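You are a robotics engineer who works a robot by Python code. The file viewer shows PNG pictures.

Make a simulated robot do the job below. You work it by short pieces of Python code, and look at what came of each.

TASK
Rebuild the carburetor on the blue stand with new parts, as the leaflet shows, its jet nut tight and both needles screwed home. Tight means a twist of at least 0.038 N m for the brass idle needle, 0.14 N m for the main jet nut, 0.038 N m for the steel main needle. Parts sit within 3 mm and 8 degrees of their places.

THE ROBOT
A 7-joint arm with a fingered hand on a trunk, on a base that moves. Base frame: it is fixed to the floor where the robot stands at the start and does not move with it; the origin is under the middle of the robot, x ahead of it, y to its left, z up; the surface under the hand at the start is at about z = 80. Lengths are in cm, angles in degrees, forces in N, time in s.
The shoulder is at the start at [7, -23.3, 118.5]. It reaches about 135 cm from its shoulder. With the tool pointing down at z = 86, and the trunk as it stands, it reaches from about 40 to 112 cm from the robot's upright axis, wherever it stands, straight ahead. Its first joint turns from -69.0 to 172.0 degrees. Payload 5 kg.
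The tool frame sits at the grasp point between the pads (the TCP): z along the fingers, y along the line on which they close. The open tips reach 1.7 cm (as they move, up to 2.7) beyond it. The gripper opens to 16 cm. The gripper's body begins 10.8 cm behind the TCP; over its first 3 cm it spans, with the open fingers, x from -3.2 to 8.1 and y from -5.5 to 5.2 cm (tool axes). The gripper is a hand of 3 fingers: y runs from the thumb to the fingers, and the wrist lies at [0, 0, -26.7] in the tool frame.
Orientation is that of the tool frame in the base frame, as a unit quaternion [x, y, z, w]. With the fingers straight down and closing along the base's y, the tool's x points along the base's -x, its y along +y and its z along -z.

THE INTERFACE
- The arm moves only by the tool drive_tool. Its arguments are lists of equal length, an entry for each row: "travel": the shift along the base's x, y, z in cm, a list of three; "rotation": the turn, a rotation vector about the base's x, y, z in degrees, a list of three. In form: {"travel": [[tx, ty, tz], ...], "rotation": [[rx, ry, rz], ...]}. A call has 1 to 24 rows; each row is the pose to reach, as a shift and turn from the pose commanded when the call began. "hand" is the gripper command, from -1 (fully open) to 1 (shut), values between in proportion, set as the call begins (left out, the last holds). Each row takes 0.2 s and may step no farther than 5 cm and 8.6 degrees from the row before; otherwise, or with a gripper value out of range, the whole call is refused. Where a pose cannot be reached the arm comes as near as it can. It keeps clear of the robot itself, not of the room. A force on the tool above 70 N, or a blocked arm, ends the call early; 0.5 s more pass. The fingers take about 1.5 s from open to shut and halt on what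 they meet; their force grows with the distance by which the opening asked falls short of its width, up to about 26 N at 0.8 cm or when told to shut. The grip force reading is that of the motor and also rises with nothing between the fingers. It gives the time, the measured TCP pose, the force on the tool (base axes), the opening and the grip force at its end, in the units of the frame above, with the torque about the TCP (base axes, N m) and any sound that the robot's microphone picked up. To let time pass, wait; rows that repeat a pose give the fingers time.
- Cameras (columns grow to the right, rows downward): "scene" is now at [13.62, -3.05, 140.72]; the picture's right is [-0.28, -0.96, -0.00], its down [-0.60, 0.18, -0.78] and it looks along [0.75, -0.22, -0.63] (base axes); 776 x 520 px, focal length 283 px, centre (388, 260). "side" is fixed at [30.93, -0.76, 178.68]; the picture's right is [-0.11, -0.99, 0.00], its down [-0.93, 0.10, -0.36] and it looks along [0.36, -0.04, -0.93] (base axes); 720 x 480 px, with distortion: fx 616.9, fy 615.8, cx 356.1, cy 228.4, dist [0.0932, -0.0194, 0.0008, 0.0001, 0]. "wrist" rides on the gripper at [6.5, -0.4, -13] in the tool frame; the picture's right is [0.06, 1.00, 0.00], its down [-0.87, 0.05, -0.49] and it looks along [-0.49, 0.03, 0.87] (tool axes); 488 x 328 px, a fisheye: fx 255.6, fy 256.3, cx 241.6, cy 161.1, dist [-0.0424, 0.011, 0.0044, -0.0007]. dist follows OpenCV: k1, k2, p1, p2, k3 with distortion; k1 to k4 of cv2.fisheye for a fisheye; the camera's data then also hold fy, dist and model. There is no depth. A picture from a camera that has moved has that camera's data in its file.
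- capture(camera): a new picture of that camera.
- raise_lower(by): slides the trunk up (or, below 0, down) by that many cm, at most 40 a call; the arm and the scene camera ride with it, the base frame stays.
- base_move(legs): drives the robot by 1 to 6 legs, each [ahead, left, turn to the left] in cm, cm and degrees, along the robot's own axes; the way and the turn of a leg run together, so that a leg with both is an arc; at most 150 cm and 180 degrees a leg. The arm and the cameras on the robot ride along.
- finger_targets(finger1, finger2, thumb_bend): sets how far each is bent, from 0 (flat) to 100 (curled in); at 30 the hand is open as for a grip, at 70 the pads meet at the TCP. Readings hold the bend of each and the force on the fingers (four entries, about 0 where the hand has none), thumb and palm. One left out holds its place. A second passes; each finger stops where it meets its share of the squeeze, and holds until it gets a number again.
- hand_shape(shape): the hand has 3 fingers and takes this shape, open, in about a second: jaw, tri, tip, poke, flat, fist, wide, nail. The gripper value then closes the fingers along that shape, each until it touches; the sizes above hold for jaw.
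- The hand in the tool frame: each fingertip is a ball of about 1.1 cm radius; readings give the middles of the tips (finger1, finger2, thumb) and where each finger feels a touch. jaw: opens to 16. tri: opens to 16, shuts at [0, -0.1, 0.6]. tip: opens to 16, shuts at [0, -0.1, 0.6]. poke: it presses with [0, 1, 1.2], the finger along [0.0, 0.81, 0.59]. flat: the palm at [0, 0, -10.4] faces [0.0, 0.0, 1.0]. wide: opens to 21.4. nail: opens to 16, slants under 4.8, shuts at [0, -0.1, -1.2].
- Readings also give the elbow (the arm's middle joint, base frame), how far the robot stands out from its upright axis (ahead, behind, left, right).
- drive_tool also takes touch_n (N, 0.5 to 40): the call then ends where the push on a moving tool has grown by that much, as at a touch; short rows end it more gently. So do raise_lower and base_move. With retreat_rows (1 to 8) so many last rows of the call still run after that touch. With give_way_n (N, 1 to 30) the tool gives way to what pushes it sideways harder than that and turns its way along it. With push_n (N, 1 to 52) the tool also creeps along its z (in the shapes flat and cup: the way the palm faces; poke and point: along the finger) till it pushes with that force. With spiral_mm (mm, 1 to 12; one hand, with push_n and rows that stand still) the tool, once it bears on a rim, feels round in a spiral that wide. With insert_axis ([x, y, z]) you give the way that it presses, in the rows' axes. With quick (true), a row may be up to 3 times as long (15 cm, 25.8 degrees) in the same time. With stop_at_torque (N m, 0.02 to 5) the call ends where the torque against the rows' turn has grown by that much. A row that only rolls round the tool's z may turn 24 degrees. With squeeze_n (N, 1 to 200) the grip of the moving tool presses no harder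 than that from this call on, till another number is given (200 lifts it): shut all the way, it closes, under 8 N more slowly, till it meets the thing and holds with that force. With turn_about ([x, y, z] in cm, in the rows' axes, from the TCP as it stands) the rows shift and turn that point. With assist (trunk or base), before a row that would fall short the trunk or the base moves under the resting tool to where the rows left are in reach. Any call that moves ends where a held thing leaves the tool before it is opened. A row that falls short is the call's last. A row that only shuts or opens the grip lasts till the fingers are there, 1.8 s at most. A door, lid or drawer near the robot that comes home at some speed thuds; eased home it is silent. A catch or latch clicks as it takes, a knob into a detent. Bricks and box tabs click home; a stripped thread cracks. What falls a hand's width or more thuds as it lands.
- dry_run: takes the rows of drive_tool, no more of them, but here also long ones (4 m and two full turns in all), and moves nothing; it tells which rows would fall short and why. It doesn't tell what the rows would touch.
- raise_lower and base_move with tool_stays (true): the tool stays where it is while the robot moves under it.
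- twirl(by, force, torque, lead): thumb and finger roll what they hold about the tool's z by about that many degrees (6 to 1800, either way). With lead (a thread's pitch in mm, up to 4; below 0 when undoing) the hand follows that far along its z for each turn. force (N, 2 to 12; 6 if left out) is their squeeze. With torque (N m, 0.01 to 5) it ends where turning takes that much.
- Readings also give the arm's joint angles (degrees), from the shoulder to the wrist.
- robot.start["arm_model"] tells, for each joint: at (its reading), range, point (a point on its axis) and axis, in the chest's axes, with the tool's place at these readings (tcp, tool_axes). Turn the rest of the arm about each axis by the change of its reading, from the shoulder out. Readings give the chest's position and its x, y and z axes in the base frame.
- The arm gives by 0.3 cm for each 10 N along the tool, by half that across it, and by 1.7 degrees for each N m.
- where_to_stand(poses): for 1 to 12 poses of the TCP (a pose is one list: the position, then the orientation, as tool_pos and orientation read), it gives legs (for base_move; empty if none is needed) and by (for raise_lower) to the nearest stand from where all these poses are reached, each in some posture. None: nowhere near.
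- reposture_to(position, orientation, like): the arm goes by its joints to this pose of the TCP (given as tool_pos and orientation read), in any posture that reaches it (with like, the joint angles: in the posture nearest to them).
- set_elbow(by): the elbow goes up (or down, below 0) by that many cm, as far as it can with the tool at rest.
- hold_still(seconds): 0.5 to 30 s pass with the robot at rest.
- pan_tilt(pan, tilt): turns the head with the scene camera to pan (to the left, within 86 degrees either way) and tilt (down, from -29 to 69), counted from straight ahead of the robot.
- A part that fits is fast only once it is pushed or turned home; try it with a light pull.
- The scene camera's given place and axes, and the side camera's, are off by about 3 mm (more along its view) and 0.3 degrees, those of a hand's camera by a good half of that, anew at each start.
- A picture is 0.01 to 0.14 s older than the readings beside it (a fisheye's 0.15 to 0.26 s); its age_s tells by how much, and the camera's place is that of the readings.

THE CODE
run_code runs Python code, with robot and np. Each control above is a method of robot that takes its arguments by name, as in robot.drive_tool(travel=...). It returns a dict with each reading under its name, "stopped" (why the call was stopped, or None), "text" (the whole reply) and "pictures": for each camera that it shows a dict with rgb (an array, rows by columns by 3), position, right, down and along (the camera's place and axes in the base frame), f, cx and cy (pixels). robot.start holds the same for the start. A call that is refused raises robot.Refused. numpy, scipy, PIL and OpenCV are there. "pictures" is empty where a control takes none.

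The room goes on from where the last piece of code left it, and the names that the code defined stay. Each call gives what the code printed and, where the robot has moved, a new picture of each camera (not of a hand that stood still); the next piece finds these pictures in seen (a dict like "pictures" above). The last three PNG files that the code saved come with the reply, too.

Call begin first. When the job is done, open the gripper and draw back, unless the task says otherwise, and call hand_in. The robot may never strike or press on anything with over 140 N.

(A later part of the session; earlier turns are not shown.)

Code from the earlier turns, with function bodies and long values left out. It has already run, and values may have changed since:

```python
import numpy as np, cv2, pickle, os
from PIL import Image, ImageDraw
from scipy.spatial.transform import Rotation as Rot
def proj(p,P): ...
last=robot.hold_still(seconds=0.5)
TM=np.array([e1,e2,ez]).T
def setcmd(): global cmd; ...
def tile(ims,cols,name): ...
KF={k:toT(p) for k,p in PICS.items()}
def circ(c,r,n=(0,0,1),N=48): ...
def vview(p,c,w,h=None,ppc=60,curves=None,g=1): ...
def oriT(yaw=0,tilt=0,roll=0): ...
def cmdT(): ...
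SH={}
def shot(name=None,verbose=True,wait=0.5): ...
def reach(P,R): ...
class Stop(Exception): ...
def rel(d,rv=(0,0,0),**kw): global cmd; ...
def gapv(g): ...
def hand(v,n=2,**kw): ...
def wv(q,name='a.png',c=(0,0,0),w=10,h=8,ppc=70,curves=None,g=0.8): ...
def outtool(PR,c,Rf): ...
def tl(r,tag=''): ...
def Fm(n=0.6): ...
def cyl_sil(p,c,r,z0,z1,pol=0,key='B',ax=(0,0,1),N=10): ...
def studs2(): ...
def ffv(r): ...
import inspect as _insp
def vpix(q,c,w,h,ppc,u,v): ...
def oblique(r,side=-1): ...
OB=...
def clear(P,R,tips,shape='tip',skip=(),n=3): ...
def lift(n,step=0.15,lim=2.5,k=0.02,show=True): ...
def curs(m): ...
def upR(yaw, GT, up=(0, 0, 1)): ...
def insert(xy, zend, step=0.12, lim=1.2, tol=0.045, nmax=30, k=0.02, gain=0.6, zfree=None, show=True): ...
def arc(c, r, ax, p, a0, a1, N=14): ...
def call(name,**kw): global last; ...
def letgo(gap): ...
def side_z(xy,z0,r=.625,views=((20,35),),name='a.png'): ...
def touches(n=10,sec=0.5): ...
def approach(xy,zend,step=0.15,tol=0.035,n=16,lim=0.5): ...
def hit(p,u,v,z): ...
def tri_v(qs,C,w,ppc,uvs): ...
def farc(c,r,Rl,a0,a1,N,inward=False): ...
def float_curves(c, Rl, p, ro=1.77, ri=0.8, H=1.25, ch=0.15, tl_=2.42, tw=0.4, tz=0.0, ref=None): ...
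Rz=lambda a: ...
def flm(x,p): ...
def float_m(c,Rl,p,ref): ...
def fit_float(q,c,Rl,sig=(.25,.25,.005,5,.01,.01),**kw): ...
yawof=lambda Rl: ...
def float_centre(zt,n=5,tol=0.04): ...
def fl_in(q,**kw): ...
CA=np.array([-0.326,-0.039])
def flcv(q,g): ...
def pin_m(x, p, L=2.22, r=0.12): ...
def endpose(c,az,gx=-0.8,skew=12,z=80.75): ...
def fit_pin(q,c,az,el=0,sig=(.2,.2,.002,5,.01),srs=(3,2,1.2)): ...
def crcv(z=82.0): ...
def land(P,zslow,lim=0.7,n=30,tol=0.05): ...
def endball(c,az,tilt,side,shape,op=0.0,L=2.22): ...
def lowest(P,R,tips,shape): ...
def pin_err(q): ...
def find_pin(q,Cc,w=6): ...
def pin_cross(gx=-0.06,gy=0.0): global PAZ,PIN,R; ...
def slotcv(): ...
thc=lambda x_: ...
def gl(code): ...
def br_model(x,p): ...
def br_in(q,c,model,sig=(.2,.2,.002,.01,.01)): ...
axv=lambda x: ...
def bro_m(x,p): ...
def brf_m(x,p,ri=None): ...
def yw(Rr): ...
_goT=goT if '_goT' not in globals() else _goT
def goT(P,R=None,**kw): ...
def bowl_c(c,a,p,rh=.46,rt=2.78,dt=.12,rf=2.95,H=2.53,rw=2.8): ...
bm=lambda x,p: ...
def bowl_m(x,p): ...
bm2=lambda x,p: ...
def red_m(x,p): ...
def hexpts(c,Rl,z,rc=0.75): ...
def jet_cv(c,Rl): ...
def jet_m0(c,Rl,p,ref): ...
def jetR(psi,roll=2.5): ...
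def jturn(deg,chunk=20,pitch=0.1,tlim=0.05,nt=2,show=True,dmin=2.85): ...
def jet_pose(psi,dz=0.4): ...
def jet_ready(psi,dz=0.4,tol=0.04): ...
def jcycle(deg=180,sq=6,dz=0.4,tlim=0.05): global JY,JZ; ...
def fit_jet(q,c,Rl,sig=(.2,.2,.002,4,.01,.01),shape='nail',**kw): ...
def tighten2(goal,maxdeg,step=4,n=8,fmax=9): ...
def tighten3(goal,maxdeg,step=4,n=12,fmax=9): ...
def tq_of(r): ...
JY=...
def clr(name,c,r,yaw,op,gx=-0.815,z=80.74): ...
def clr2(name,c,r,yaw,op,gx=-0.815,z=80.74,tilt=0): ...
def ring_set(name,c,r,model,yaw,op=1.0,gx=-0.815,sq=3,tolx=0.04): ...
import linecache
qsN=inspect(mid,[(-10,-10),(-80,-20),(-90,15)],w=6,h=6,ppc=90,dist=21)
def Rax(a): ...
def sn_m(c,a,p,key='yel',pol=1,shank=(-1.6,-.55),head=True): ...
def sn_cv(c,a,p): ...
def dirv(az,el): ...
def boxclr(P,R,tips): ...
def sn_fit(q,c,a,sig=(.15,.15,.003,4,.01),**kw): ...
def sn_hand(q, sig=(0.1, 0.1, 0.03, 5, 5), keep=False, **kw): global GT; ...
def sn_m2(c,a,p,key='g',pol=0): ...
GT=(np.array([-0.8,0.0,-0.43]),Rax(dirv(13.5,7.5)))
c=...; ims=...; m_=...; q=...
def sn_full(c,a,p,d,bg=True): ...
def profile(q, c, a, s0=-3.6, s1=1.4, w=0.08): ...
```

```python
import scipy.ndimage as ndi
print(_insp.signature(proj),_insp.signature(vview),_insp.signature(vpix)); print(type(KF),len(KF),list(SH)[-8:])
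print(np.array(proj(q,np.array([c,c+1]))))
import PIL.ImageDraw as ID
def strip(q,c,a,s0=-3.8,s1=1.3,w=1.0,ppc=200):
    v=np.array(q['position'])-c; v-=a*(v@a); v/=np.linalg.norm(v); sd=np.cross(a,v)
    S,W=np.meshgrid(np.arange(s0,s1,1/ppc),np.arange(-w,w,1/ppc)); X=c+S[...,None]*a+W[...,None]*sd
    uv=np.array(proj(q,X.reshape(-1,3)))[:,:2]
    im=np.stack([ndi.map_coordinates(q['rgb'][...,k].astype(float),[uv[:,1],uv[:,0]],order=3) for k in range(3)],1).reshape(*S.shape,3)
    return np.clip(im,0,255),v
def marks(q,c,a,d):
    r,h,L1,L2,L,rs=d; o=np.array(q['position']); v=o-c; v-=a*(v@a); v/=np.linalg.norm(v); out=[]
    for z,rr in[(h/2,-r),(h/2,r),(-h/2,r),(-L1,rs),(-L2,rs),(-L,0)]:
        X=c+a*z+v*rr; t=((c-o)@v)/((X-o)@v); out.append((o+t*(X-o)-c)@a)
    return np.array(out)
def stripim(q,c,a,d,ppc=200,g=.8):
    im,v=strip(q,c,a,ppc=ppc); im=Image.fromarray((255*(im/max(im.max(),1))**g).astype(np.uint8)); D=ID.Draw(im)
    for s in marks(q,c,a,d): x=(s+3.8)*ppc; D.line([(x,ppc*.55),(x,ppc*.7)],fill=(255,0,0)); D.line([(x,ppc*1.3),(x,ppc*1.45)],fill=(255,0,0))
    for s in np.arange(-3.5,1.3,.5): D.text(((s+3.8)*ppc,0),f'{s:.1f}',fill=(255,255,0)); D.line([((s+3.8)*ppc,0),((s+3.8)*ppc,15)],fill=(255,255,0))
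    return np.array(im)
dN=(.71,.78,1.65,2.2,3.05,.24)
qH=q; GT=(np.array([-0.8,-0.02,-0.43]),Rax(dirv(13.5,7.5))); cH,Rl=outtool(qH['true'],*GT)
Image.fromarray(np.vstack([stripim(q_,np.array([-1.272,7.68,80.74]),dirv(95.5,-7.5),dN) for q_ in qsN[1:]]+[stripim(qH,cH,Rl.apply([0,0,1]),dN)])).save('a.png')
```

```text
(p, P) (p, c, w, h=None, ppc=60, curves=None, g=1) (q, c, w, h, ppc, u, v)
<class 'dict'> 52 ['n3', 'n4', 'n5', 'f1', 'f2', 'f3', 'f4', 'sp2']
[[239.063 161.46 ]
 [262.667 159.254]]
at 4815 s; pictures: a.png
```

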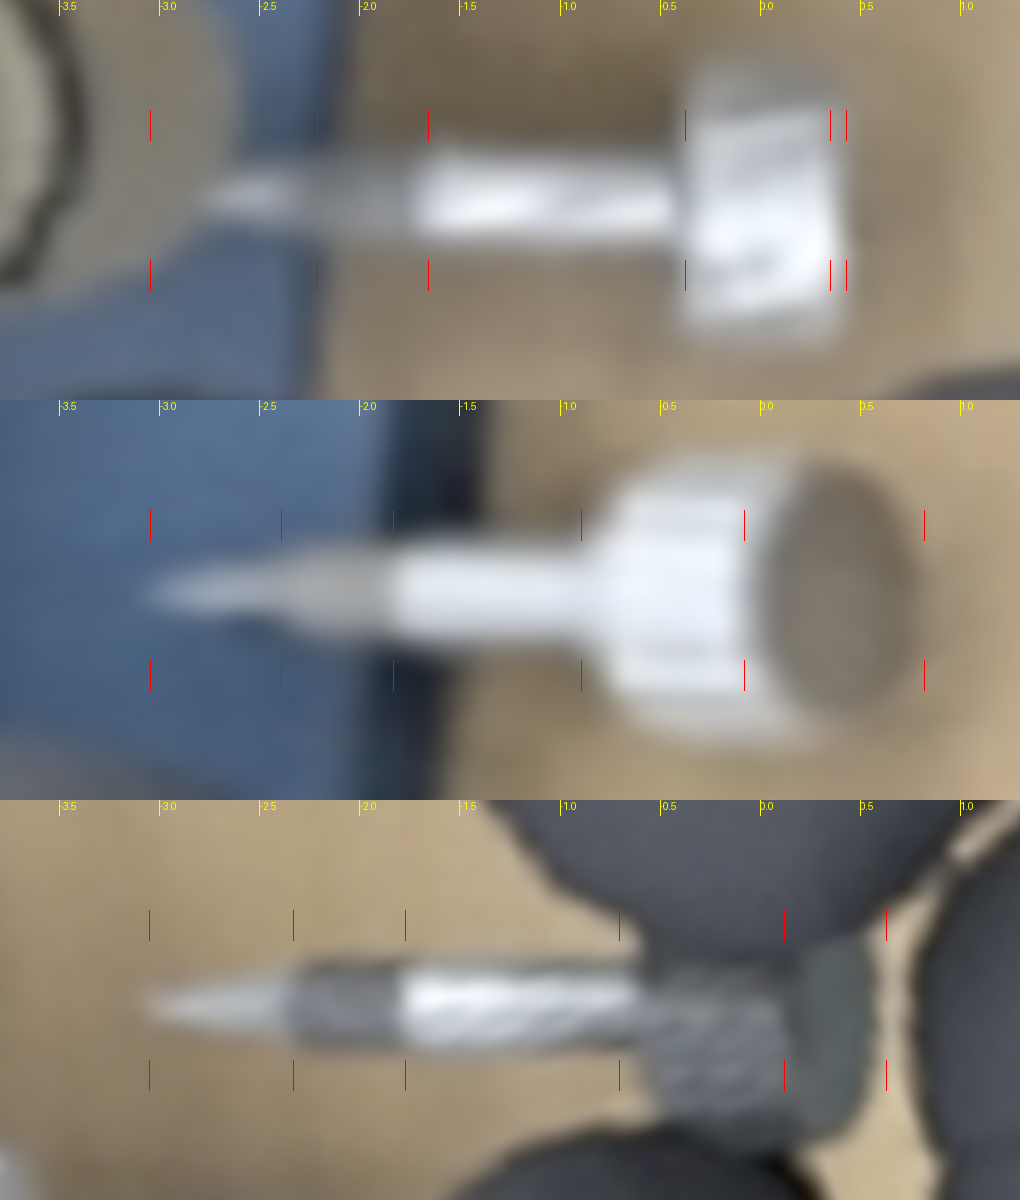

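```python
GT=(np.array([-0.815,-0.02,-0.43]),Rax(dirv(13.6,7.4)))
Ru=upR(-90,GT); print(Ru.apply(np.eye(3)).round(2), Ru.apply(GT[1].apply([0,0,1])))
P=np.r_[CA,92.6]-Ru.apply(GT[0]); print(P,reach(P,Ru),clear(P,Ru,last['fingertips'],'nail',n=5))
p0,r0=cmdT(); tgt=np.r_[-3,14,101]
print(robot.dry_run(travel=[(TM@(np.r_[-3,14,101]-p0)).tolist()]*2+[(TM@(P+[0,0,4]-p0)).tolist(),(TM@(P-p0)).tolist()],rotation=[[0,0,0]]+[(TM@(Ru*r0.inv()).as_rotvec(degrees=True)).tolist()]*3)['text'])
```

```text
[[-0.26 -0.07  0.96]
 [ 0.94 -0.26  0.23]
 [ 0.23  0.96  0.13]] [0. 0. 1.]
[-0.417  0.316 93.446] (array([ 25.,  60., -62.,  88.,   3.,  60., 126.]), np.True_, np.float64(45.8)) [(0.14, 'jetS', 'f2'), (0.3, 'jetN', 'f2'), (1.2, 'redw', 'f2'), (1.25, 'bowl', 'f2'), (3.37, 'FR', 'f2')]
every row is in reach
fingertips at the last pose, as now bent (base frame): [[68.8, -3.5, 94.9], [70.5, -3.8, 92.3], [67.8, -2.5, 93.1]]
at 4815 s; pictures: scene, wrist, side
```

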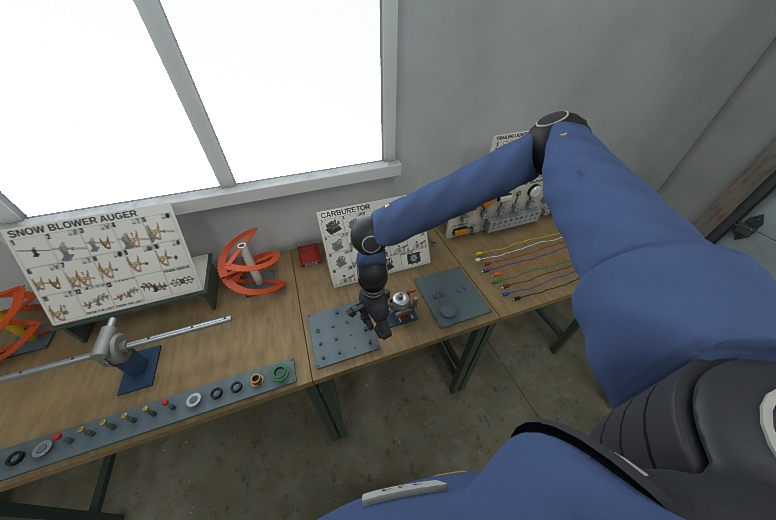

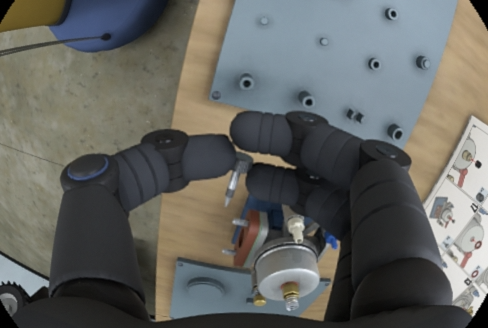

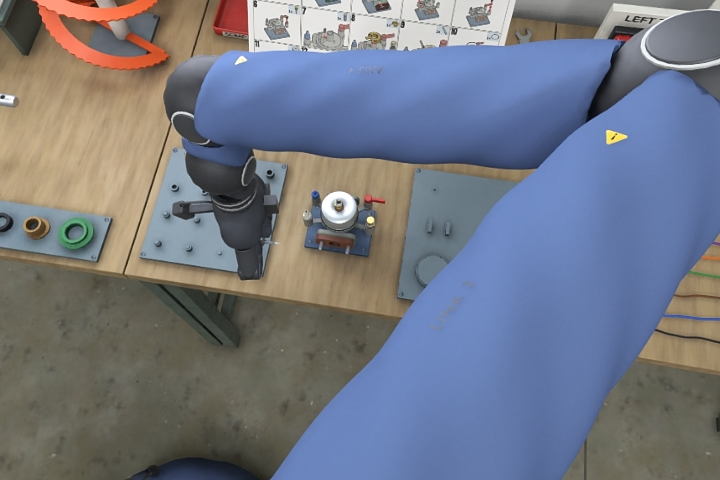

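```python
p0,r0=cmdT(); _goT(np.r_[-4,12,101],r0,step=2)
rv=(Ru*r0.inv()).as_rotvec()
for f in (1/3,2/3,1):
    _goT(np.r_[-4+3.6*f,12-7*f,101],Rot.from_rotvec(rv*f)*r0,step=1.5,rstep=5); tl(last); print(last['joint angles'])
    if ffv(last)[1:].min()<2: raise Stop('grip')
q=shot(); c,Rl=outtool(q['true'],*GT); print(c,Rl.apply([0,0,1]))
wv(q,'a.png',c=(-1.8,0,-.4),w=4,h=5,ppc=110,curves=sn_cv(c,Rl.apply([0,0,1]),q),g=.8);
```

```text
t 4818.9 z 101.07 gap 0.0 gf 5.6 ff [0.0, 4.7, 5.3] touch [None, [-0.99, 0.62, -0.31], [-0.6, -0.6, -0.33]] 
[90.8, 59.7, -109.5, 119.9, -43.7, 3.4, 138.5]
 t 4821.3 z 101.16 gap 0.0 gf 5.7 ff [0.1, 4.5, 5.1] touch [None, [-0.96, 0.68, -0.35], [-0.59, -0.58, -0.3]] 
[75.6, 69.6, -107.8, 112.3, -11.6, 25.8, 129.2]
 t 4823.2 z 101.01 gap 0.0 gf 6.0 ff [0.0, 4.6, 5.0] touch [None, [-1.03, 0.7, -0.3], [-0.61, -0.59, -0.33]] 
[51.6, 65.0, -98.6, 98.2, 28.4, 48.9, 142.2]
loc [ -0.377   4.965 101.08 ] ypr [ 14.16 -74.65 118.76] n 16 sd [0.037 0.037 0.041] d [ 0.072 -0.065  0.052]
[ -0.288   4.609 100.235] [0.002 0.001 1.   ]
at 4824 s; pictures: scene, wrist, side, a.png
```

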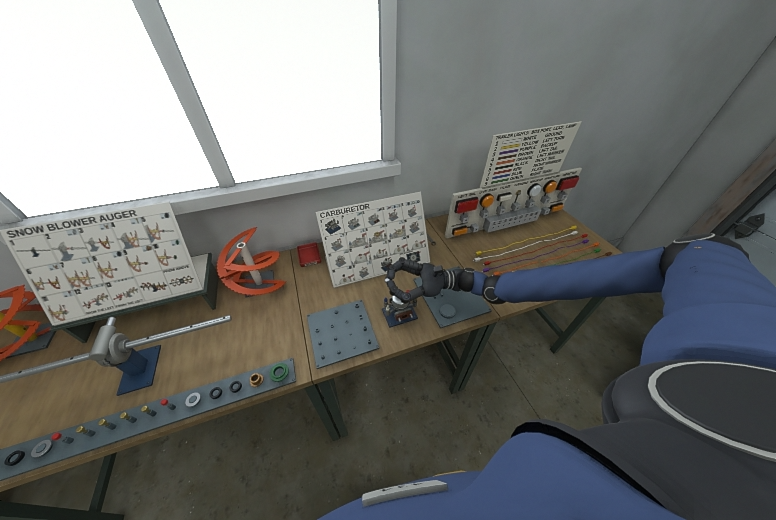

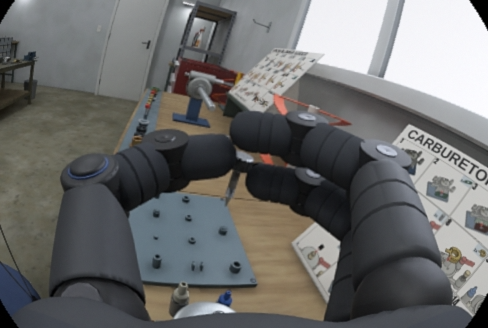

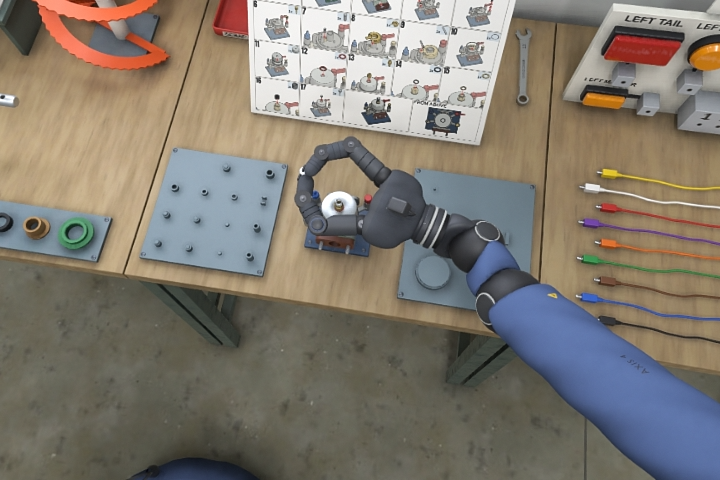

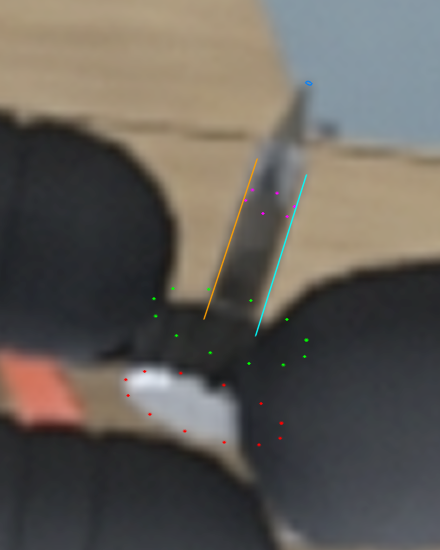

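```python
print(last['elbow'])
P=np.r_[CA,99.5]-Ru.apply(GT[0]); _goT(P,Ru,step=1.0)
P=np.r_[CA,96.4]-Ru.apply(GT[0]); _goT(P,Ru,step=0.6); tl(last); print(last['elbow'])
q=shot(); c,Rl=outtool(q['true'],*GT); print(c,Rl.apply([0,0,1]))
def tgt_cv(): return [circ(np.r_[CA,92.13],.5,N=24),circ(np.r_[CA,91.22],.66,N=24),circ(np.r_[CA,89.93],.79,N=24)]+[np.linspace(hexpts(np.r_[CA,90.87],Rz(JY),0)[i],hexpts(np.r_[CA,90.87],Rz(JY),0)[i+1],4) for i in range(6)]
tile([vview(q,np.r_[CA,93.2],6,8,110,sn_cv(c,Rl.apply([0,0,1]),q)+tgt_cv(),g=.8),vview(q,np.r_[CA,93.2],6,8,110,None,g=.8)],2,'a.png')
```

```text
[19.82, -35.32, 128.45]
 t 4826.7 z 97.43 gap 0.0 gf 5.8 ff [0.1, 4.6, 5.0] touch [None, [-1.0, 0.73, -0.33], [-0.55, -0.63, -0.26]] 
[18.63, -34.82, 126.84]
loc [-0.379  0.315 97.376] ypr [ 14.1  -74.7  118.63] n 18 sd [0.032 0.028 0.029] d [0.012 0.001 0.106]
[-0.29  -0.042 96.531] [0.002 0.002 1.   ]
at 4827 s; pictures: scene, wrist, side, a.png
```

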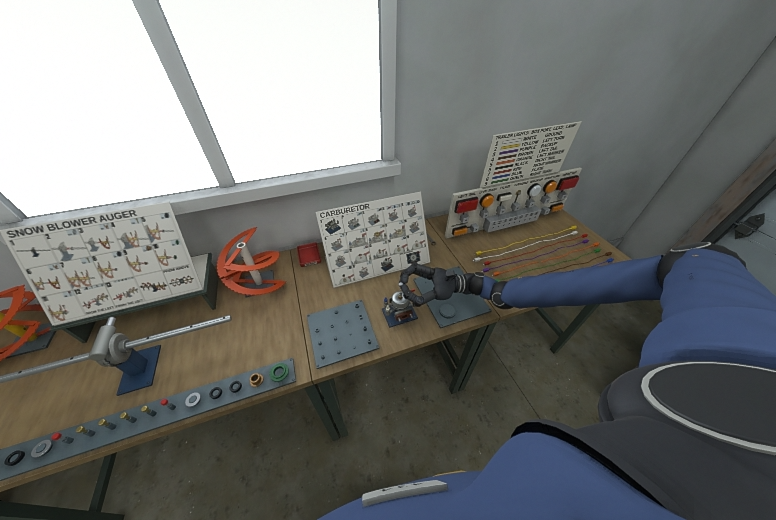

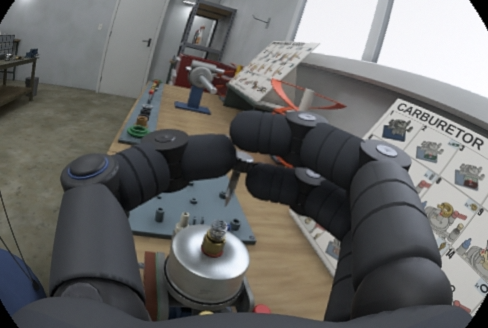

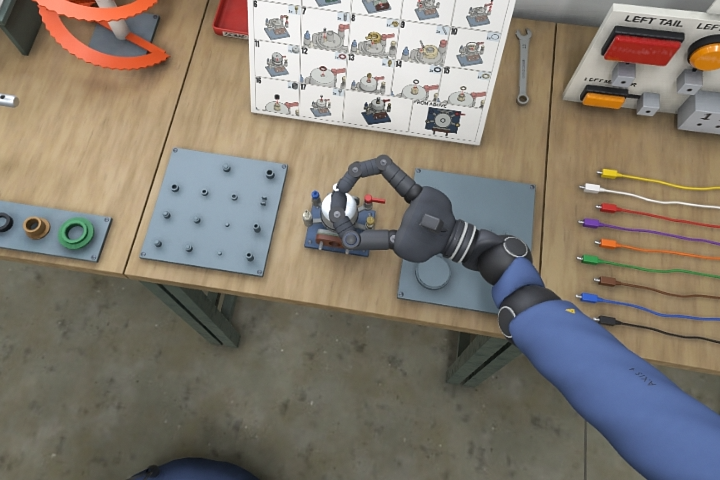

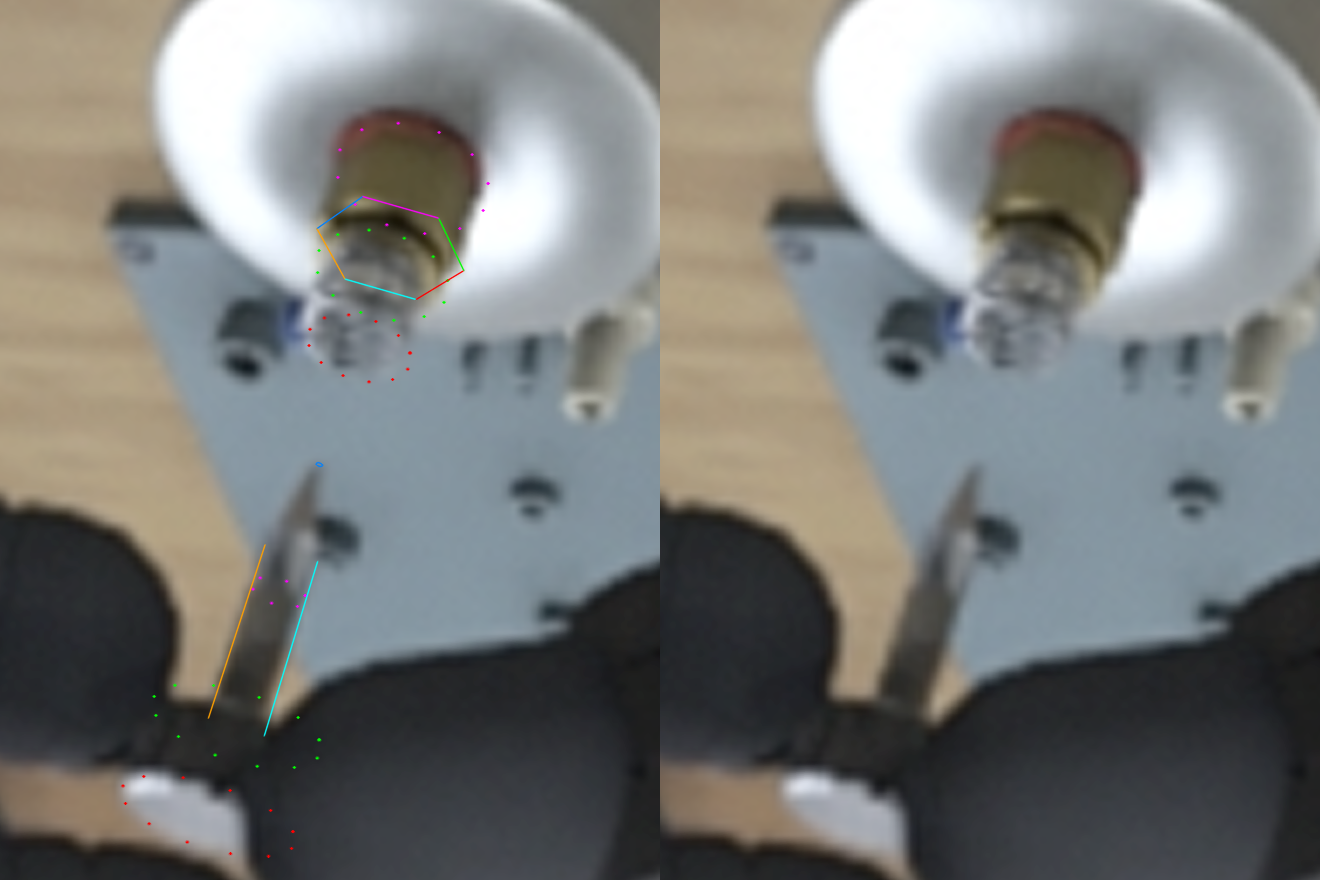

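```python
def nview(q,z=93.0):
    c,Rl=outtool(q['true'],*GT); return vview(q,np.r_[CA,z],3.6,6,110,sn_cv(c,Rl.apply([0,0,1]),q)+tgt_cv()[:2],g=.8)
q,why,hs=insert(CA,95.25,step=0.2,lim=0.8,tol=0.04); print(why); ims=[nview(q)]
if why=='end':
    q,why,hs=insert(CA,94.6,step=0.12,lim=0.8,tol=0.04); print(why); ims.append(nview(q))
tile(ims,len(ims),'a.png')
```

```text
0 e [ 0.   -0.01] z 96.3 F [-0.1 -0.4  0.1] [0.1 4.6 5. ]   
1 e [-0.    0.04] z 96.13 F [ 0.6 -0.4 -0.3] [0.1 4.7 5.1]   
2 e [ 0.08 -0.02] z 95.92 F [-0.2 -0.1 -0.4] [0.1 4.5 5. ]   
3 e [ 0.06 -0.03] z 95.92 F [-0.6  0.1 -0.3] [0.1 4.5 5. ]   
4 e [ 0.04 -0.02] z 95.75 F [-0.   0.1 -0.2] [0.  4.6 5. ]   
5 e [ 0.08 -0.09] z 95.54 F [-0.3 -0.5  0. ] [0.  4.5 4.9]   
6 e [ 0.02 -0.  ] z 95.52 F [-0.1 -0.3 -0.2] [0.  4.5 5.1]   
7 e [-0.03  0.04] z 95.39 F [-0.2  0.1 -0.4] [0.  4.5 5. ]   
8 e [-0.03  0.07] z 95.19 F [ 0.5 -0.   0. ] [0.  4.7 5. ]   
end
0 e [ 0.04 -0.03] z 95.05 F [ 0.3 -0.3 -0.2] [0.1 4.7 5. ]   
1 e [-0.07 -0.05] z 94.87 F [ 0.4 -0.1 -0.2] [0.  4.6 5. ]   
2 e [ 0.   -0.02] z 94.89 F [ 0.2 -0.2  0.1] [0.1 4.6 5. ]   
3 e [-0.06 -0.04] z 94.77 F [ 0.2 -0.3  0. ] [0.1 4.6 5. ]   
4 e [0.   0.06] z 94.68 F [ 0.4  0.1 -0.1] [0.  4.6 5. ]   
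5 e [-0.05 -0.  ] z 94.6 F [-0.2  0.   0.2] [0.  4.5 5. ]   
end
at 4846 s; pictures: scene, wrist, side, a.png
```

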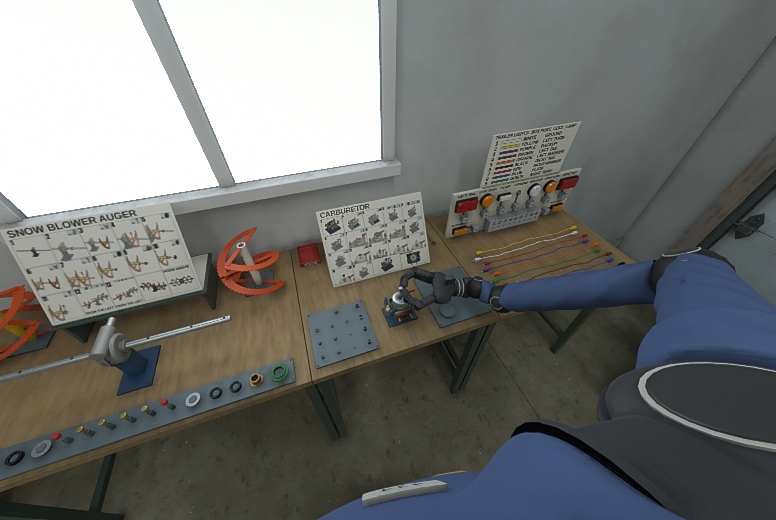

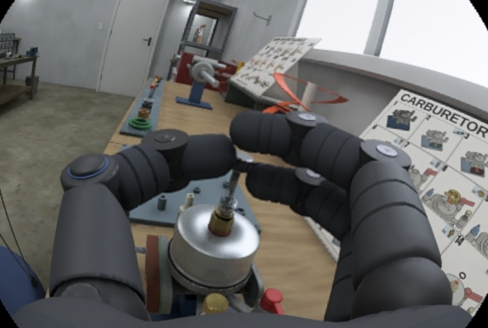

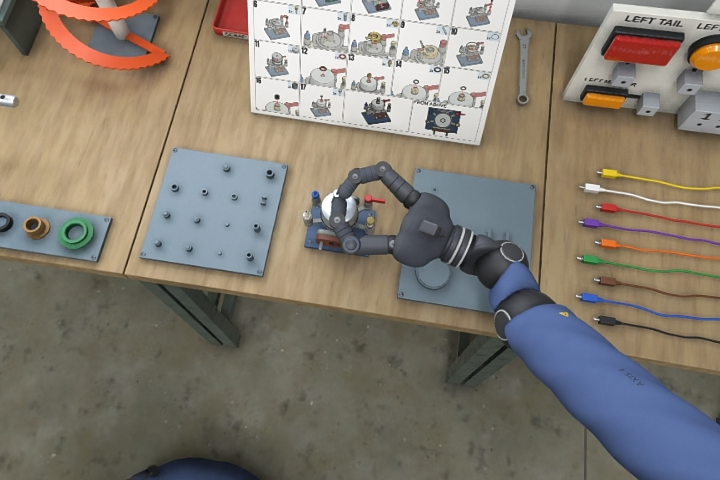

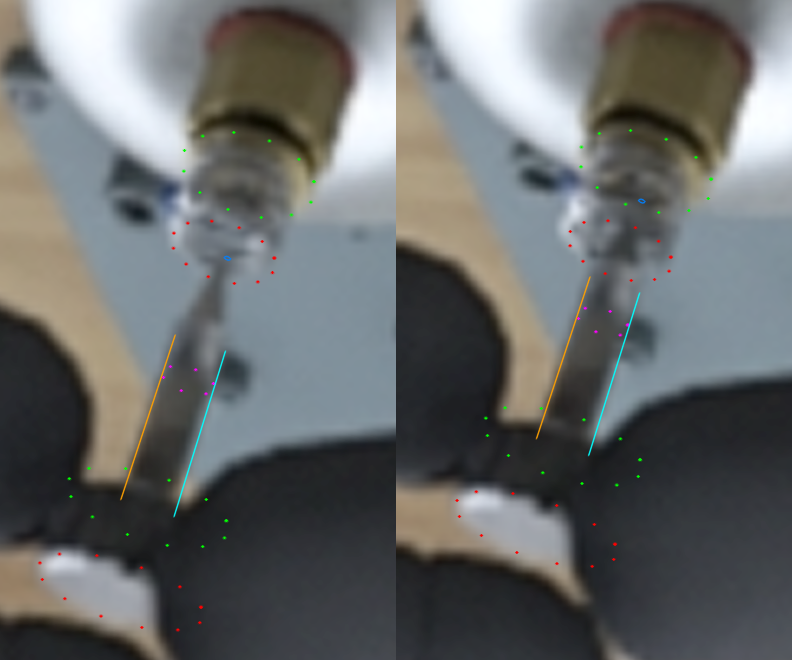

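```python
q,why,hs=insert(CA,94.0,step=0.1,lim=0.9,tol=0.04); print(why); ims=[nview(q)]
if why=='end':
    q,why,hs=insert(CA,93.4,step=0.1,lim=1.0,tol=0.04,zfree=94); print(why); ims.append(nview(q))
tile(ims,len(ims),'a.png')
```

```text
0 e [ 0.01 -0.03] z 94.46 F [-0.1  0.2 -0.3] [0.  4.6 5. ]   
1 e [-0.    0.01] z 94.32 F [-0.1  0.1 -0.1] [0.  4.6 5.1]   
2 e [ 0.02 -0.04] z 94.3 F [-0.1 -0.1 -0.6] [0.  4.6 4.9]   
3 e [0.02 0.03] z 94.16 F [ 0.1 -0.2 -0.2] [0.  4.7 4.9]   
4 e [0.05 0.05] z 94.11 F [ 0.1  0.1 -0.1] [0.  4.6 5. ]   
5 e [ 0.01 -0.04] z 94.0 F [-0.2  0.4  0. ] [0.  4.6 5. ]   
end
0 e [-0.07 -0.06] z 93.91 F [-0.1 -0.  -0.1] [0.  4.4 5.1]   
1 e [0.04 0.08] z 93.84 F [-0.3  0.1 -0.3] [0.  4.6 5. ]   
2 e [0.03 0.  ] z 93.7 F [-0.   0.3  0.1] [0.  4.5 5.1]   
3 e [-0.01  0.05] z 93.63 F [ 0.2 -0.1 -0.2] [0.  4.7 4.9]   
4 e [-0.04 -0.03] z 93.47 F [ 0.1 -0.1  0.1] [0.  4.6 5.3]   
5 e [-0.06  0.04] z 93.38 F [ 0.7 -0.1 -0.4] [0.  4.7 4.8]   
end
at 4861 s; pictures: scene, wrist, side, a.png
```

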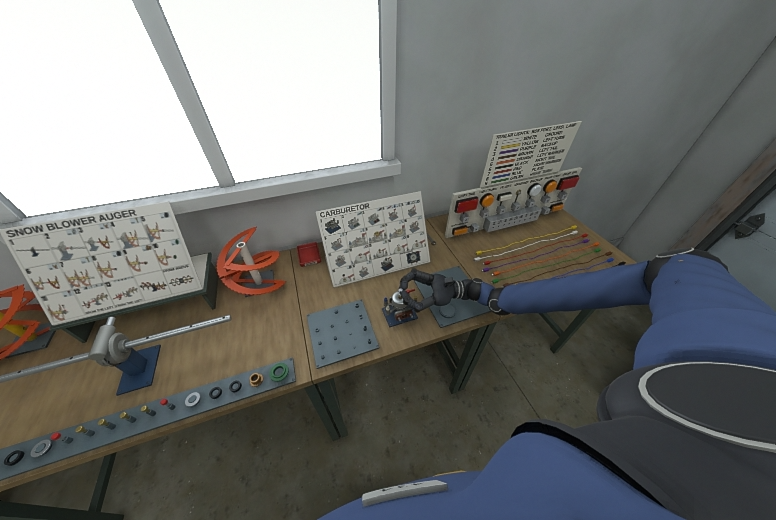

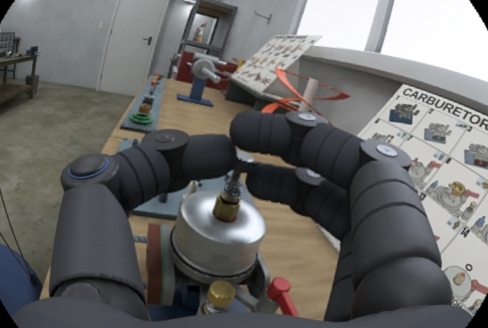

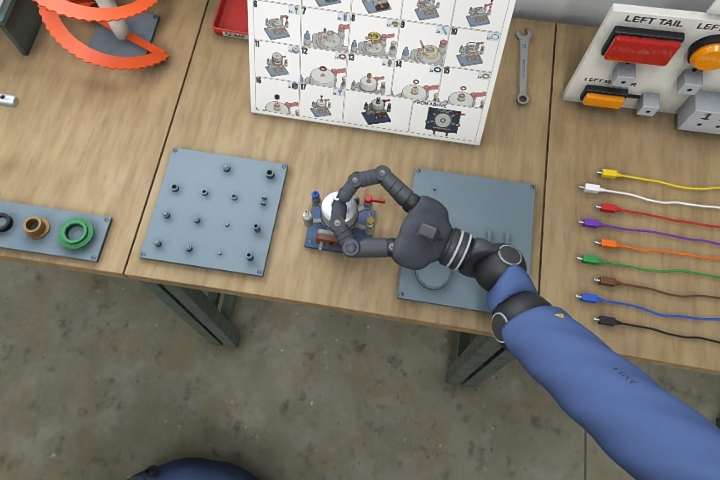

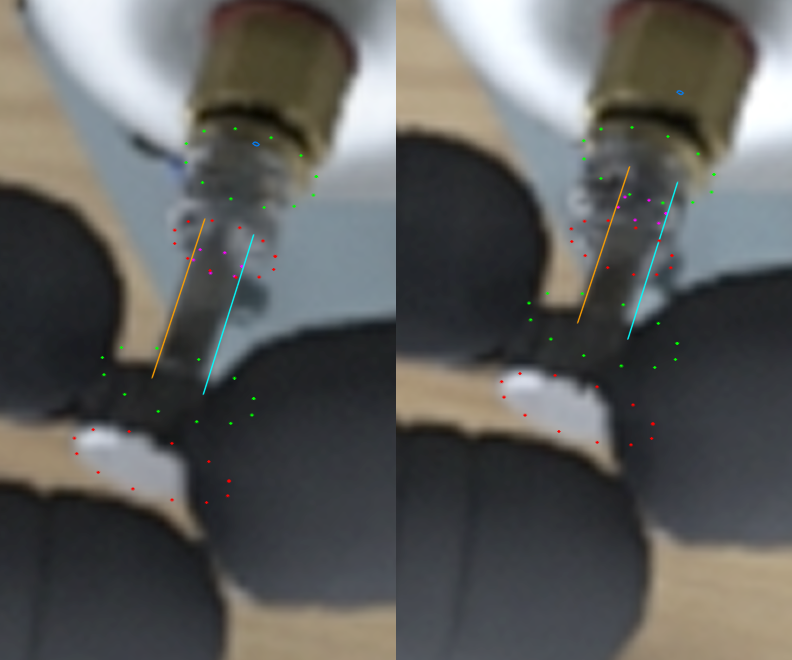

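```python
q,why,hs=insert(CA,92.6,step=0.08,lim=1.2,tol=0.04,zfree=94); print(why,hs); tl(last); tile([nview(q)],1,'a.png')
```

```text
0 e [-0.04 -0.04] z 93.33 F [ 0.1  0.5 -0.1] [0.  4.7 5.3]   
1 e [-0.01 -0.02] z 93.26 F [0.2 0.  0.1] [0.  4.7 5.2]   
2 e [0.01 0.01] z 93.2 F [ 0.1 -0.1 -0.8] [0.  4.6 5.2]   
3 e [-0.   -0.01] z 93.05 F [ 0.2 -0.  -0.2] [0.  4.5 5.2]   
4 e [ 0.03 -0.  ] z 93.03 F [-0.1 -0.2  0.2] [0.  4.8 5.2]   
5 e [ 0.01 -0.03] z 92.94 F [-0.9  0.7 -0. ] [0.1 4.5 5.8]   
6 e [-0.01 -0.02] z 92.87 F [ 0.4 -0.5 -1.6] [0.  5.5 5.4]   
7 e [-0.   -0.03] z 92.84 F [-0.8 -0.5  1.8] [0.  4.6 6.4]   
force []
 t 4869.6 z 93.76 gap 0.0 gf 5.8 ff [0.0, 4.6, 6.4] touch [None, [-1.02, 0.6, -0.31], [-0.54, -0.65, -0.3]]
at 4870 s; pictures: scene, wrist, side, a.png
```

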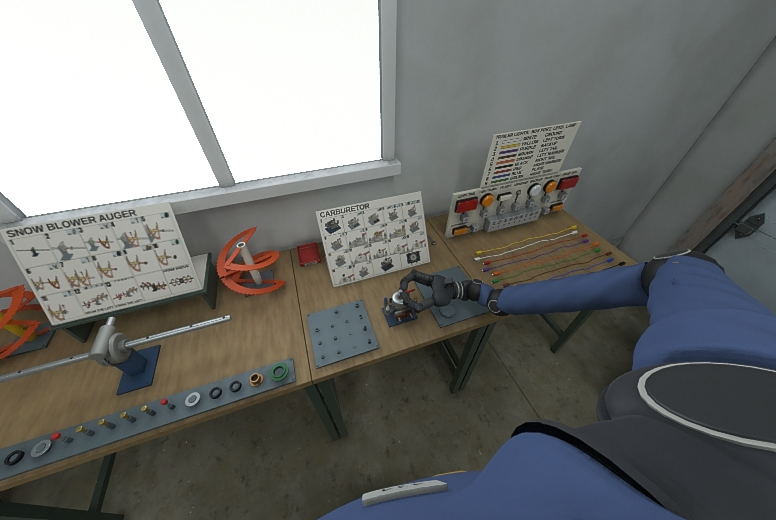

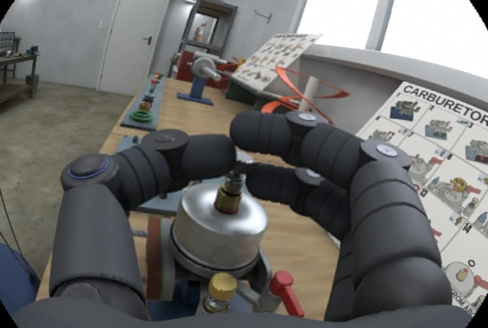

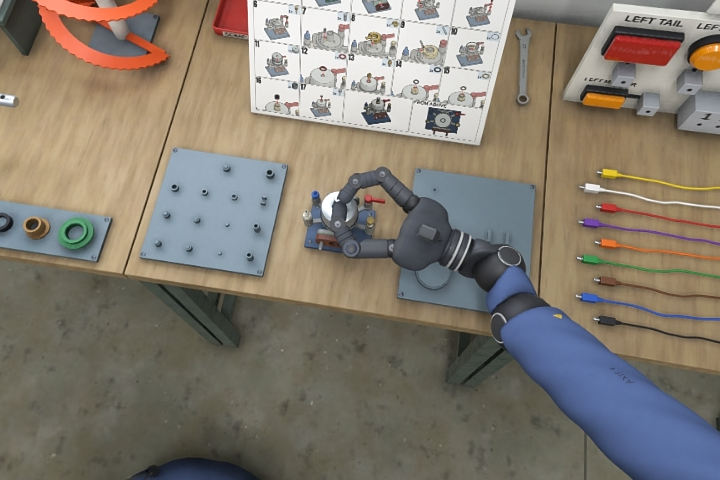

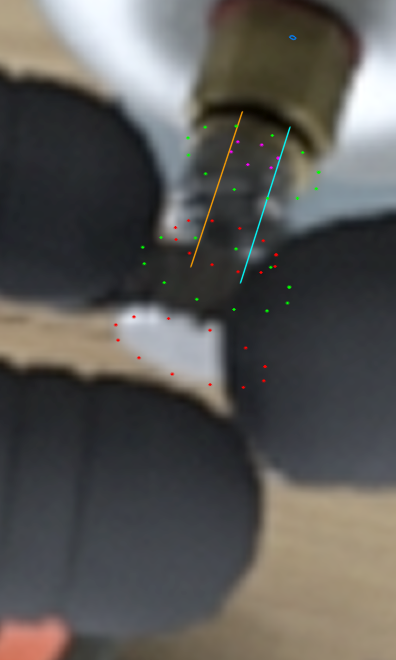

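```python
rel((0,0,0.03)); rr=hand(1,3,squeeze_n=1.5); print(Fm(.6).round(1),ffv(last)); letgo(2.2); tl(last); print(last['fingertips'])
q=shot(verbose=False); a=vview(q,np.r_[CA,92.0],4,5,130,tgt_cv()[:2]+[circ(np.r_[CA,93.2],.71,N=24)],g=.8)
ok=lift(4,0.4); lift(2,1.0)
p0,r0=cmdT(); _goT(p0+[0,0,4],r0,step=1.5)
R=oriT(-60,0); rv=(R*r0.inv()).as_rotvec()
for f in (1/2,1): _goT(p0+[0,0,5],Rot.from_rotvec(rv*f)*r0,step=1.5,rstep=7)
print(last['joint angles']); Image.fromarray(a).save('a.png'); OB['SNh']=(CA[0],CA[1],.72,93.25)
```

```text
[-0.  -0.3  1.7] [0.1 2.2 2.5]
 t 4873.6 z 93.62 gap 2.03 gf 0.1 ff [0.0, 0.0, 0.0] touch None 
[[1.45, 2.06, -1.18], [-1.48, 2.23, -1.07], [0.02, -2.25, -1.31]]
0 [-0.51  0.24 94.06] F [-0.3 -0.1  0.2] [0.  0.1 0. ] gap 2.03   
1 [-0.54  0.27 94.35] F [ 0.  -0.2 -0.1] [0.  0.1 0. ] gap 2.03   
2 [-0.57  0.23 94.91] F [-0.  -0.4 -0.2] [0. 0. 0.] gap 2.03   
3 [-0.53  0.27 95.24] F [ 0.1  0.3 -0.3] [0.1 0.1 0. ] gap 2.03   
0 [-0.51  0.45 96.24] F [ 0.  -0.1  0. ] [0. 0. 0.] gap 2.03   
1 [-0.44  0.22 97.2 ] F [-0.1 -0.3 -0.2] [0. 0. 0.] gap 2.03   
[106.5, 45.7, -121.2, 115.8, -68.0, 1.8, 127.7]
at 4887 s; pictures: scene, wrist, side, a.png
```

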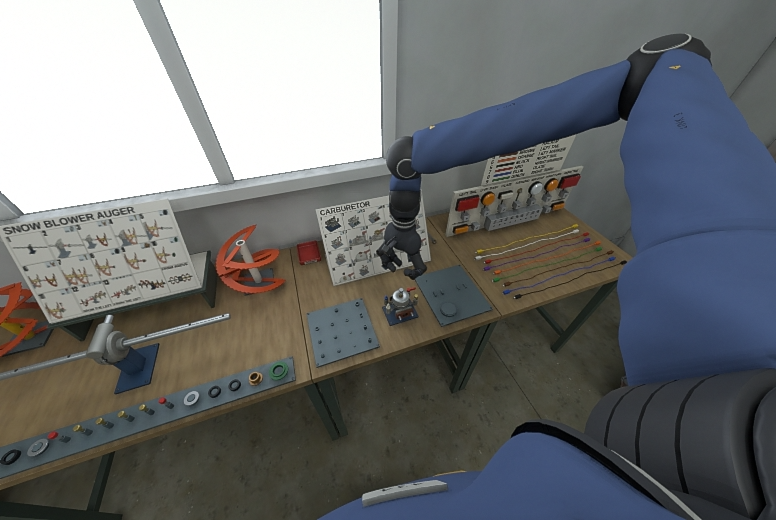

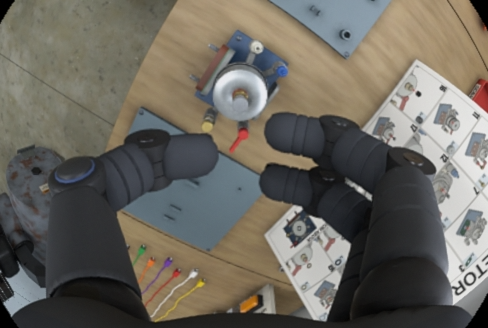

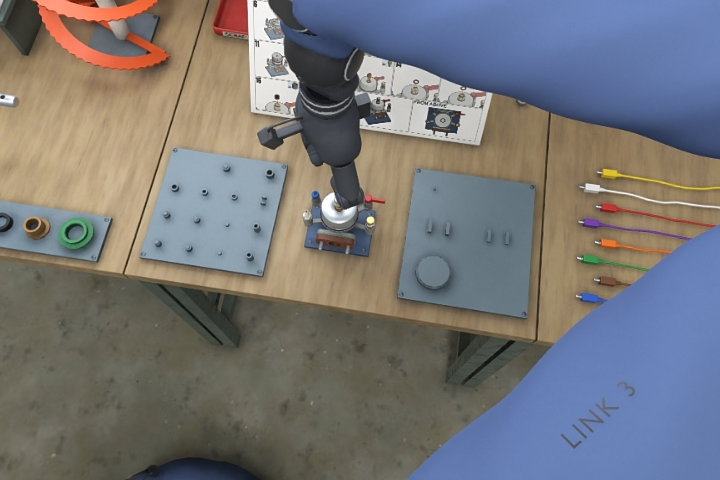

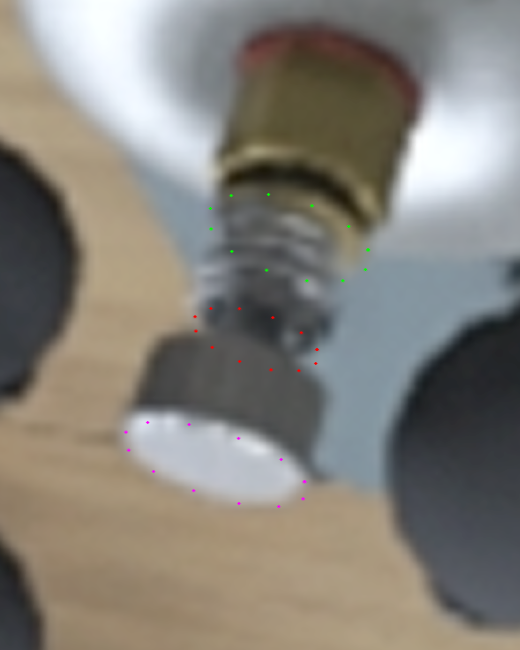

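```python
goT(np.r_[CA,100],oriT(60,0)); call('hand_shape',shape='tip'); setcmd(); hand(gapv(3),4,squeeze_n=4)
ks=sorted([k for k in linecache.cache if k.startswith('code')],key=lambda s:int(s[4:]))
hits=[k for k in ks if any(('stroke2(' in l or 'tighten(' in l) for l in linecache.cache[k][2]) and int(k[4:])<260]; print(hits)
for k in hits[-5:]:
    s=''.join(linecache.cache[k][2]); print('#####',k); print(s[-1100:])
print(oblique(.71),last['fingertips'])
z0=side_z(CA,93.17,r=.71,views=((60,35),(0,35))); print(z0)
```

```text
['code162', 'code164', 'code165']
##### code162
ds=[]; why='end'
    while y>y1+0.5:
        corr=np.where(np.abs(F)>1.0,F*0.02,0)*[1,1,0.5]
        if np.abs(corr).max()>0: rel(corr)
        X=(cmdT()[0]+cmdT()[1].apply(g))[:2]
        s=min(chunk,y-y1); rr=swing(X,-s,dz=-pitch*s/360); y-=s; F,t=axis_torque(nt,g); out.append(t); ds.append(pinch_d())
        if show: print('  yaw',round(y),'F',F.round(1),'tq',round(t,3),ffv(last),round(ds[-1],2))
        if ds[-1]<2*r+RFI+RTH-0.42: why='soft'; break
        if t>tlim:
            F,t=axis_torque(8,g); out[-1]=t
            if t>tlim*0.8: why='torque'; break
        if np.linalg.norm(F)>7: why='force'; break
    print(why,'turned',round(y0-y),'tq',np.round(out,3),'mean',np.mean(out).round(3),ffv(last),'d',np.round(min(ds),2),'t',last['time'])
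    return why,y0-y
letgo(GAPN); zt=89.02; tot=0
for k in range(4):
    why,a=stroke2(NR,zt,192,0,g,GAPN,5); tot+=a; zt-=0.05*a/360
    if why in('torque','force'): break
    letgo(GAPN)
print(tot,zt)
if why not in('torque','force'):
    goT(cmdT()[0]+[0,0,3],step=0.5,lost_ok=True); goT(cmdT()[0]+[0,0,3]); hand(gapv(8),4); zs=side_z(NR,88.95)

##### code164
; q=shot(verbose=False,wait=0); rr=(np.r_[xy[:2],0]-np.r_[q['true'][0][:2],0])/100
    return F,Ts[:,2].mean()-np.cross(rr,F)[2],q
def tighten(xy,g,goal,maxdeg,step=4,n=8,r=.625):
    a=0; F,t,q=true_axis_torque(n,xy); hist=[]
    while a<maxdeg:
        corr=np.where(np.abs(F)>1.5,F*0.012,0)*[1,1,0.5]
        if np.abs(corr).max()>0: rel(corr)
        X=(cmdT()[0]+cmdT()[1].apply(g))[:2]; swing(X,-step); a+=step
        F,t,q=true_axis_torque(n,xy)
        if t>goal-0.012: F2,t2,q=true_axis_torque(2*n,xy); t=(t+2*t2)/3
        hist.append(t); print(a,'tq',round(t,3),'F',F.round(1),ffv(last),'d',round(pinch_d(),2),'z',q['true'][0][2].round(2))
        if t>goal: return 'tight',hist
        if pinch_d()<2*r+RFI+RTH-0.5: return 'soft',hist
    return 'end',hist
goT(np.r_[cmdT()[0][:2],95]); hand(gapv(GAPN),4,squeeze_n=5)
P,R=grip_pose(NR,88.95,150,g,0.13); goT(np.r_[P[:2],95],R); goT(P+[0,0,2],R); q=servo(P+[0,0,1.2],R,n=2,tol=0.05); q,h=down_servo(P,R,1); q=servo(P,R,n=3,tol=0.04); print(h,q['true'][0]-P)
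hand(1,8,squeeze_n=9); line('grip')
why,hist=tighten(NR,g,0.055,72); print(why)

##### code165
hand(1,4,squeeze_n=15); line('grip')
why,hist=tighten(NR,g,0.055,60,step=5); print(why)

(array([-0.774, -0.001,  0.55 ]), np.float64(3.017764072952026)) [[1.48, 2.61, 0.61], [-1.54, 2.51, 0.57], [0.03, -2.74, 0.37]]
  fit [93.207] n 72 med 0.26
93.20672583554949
at 4904 s; pictures: scene, wrist, side, a.png
```

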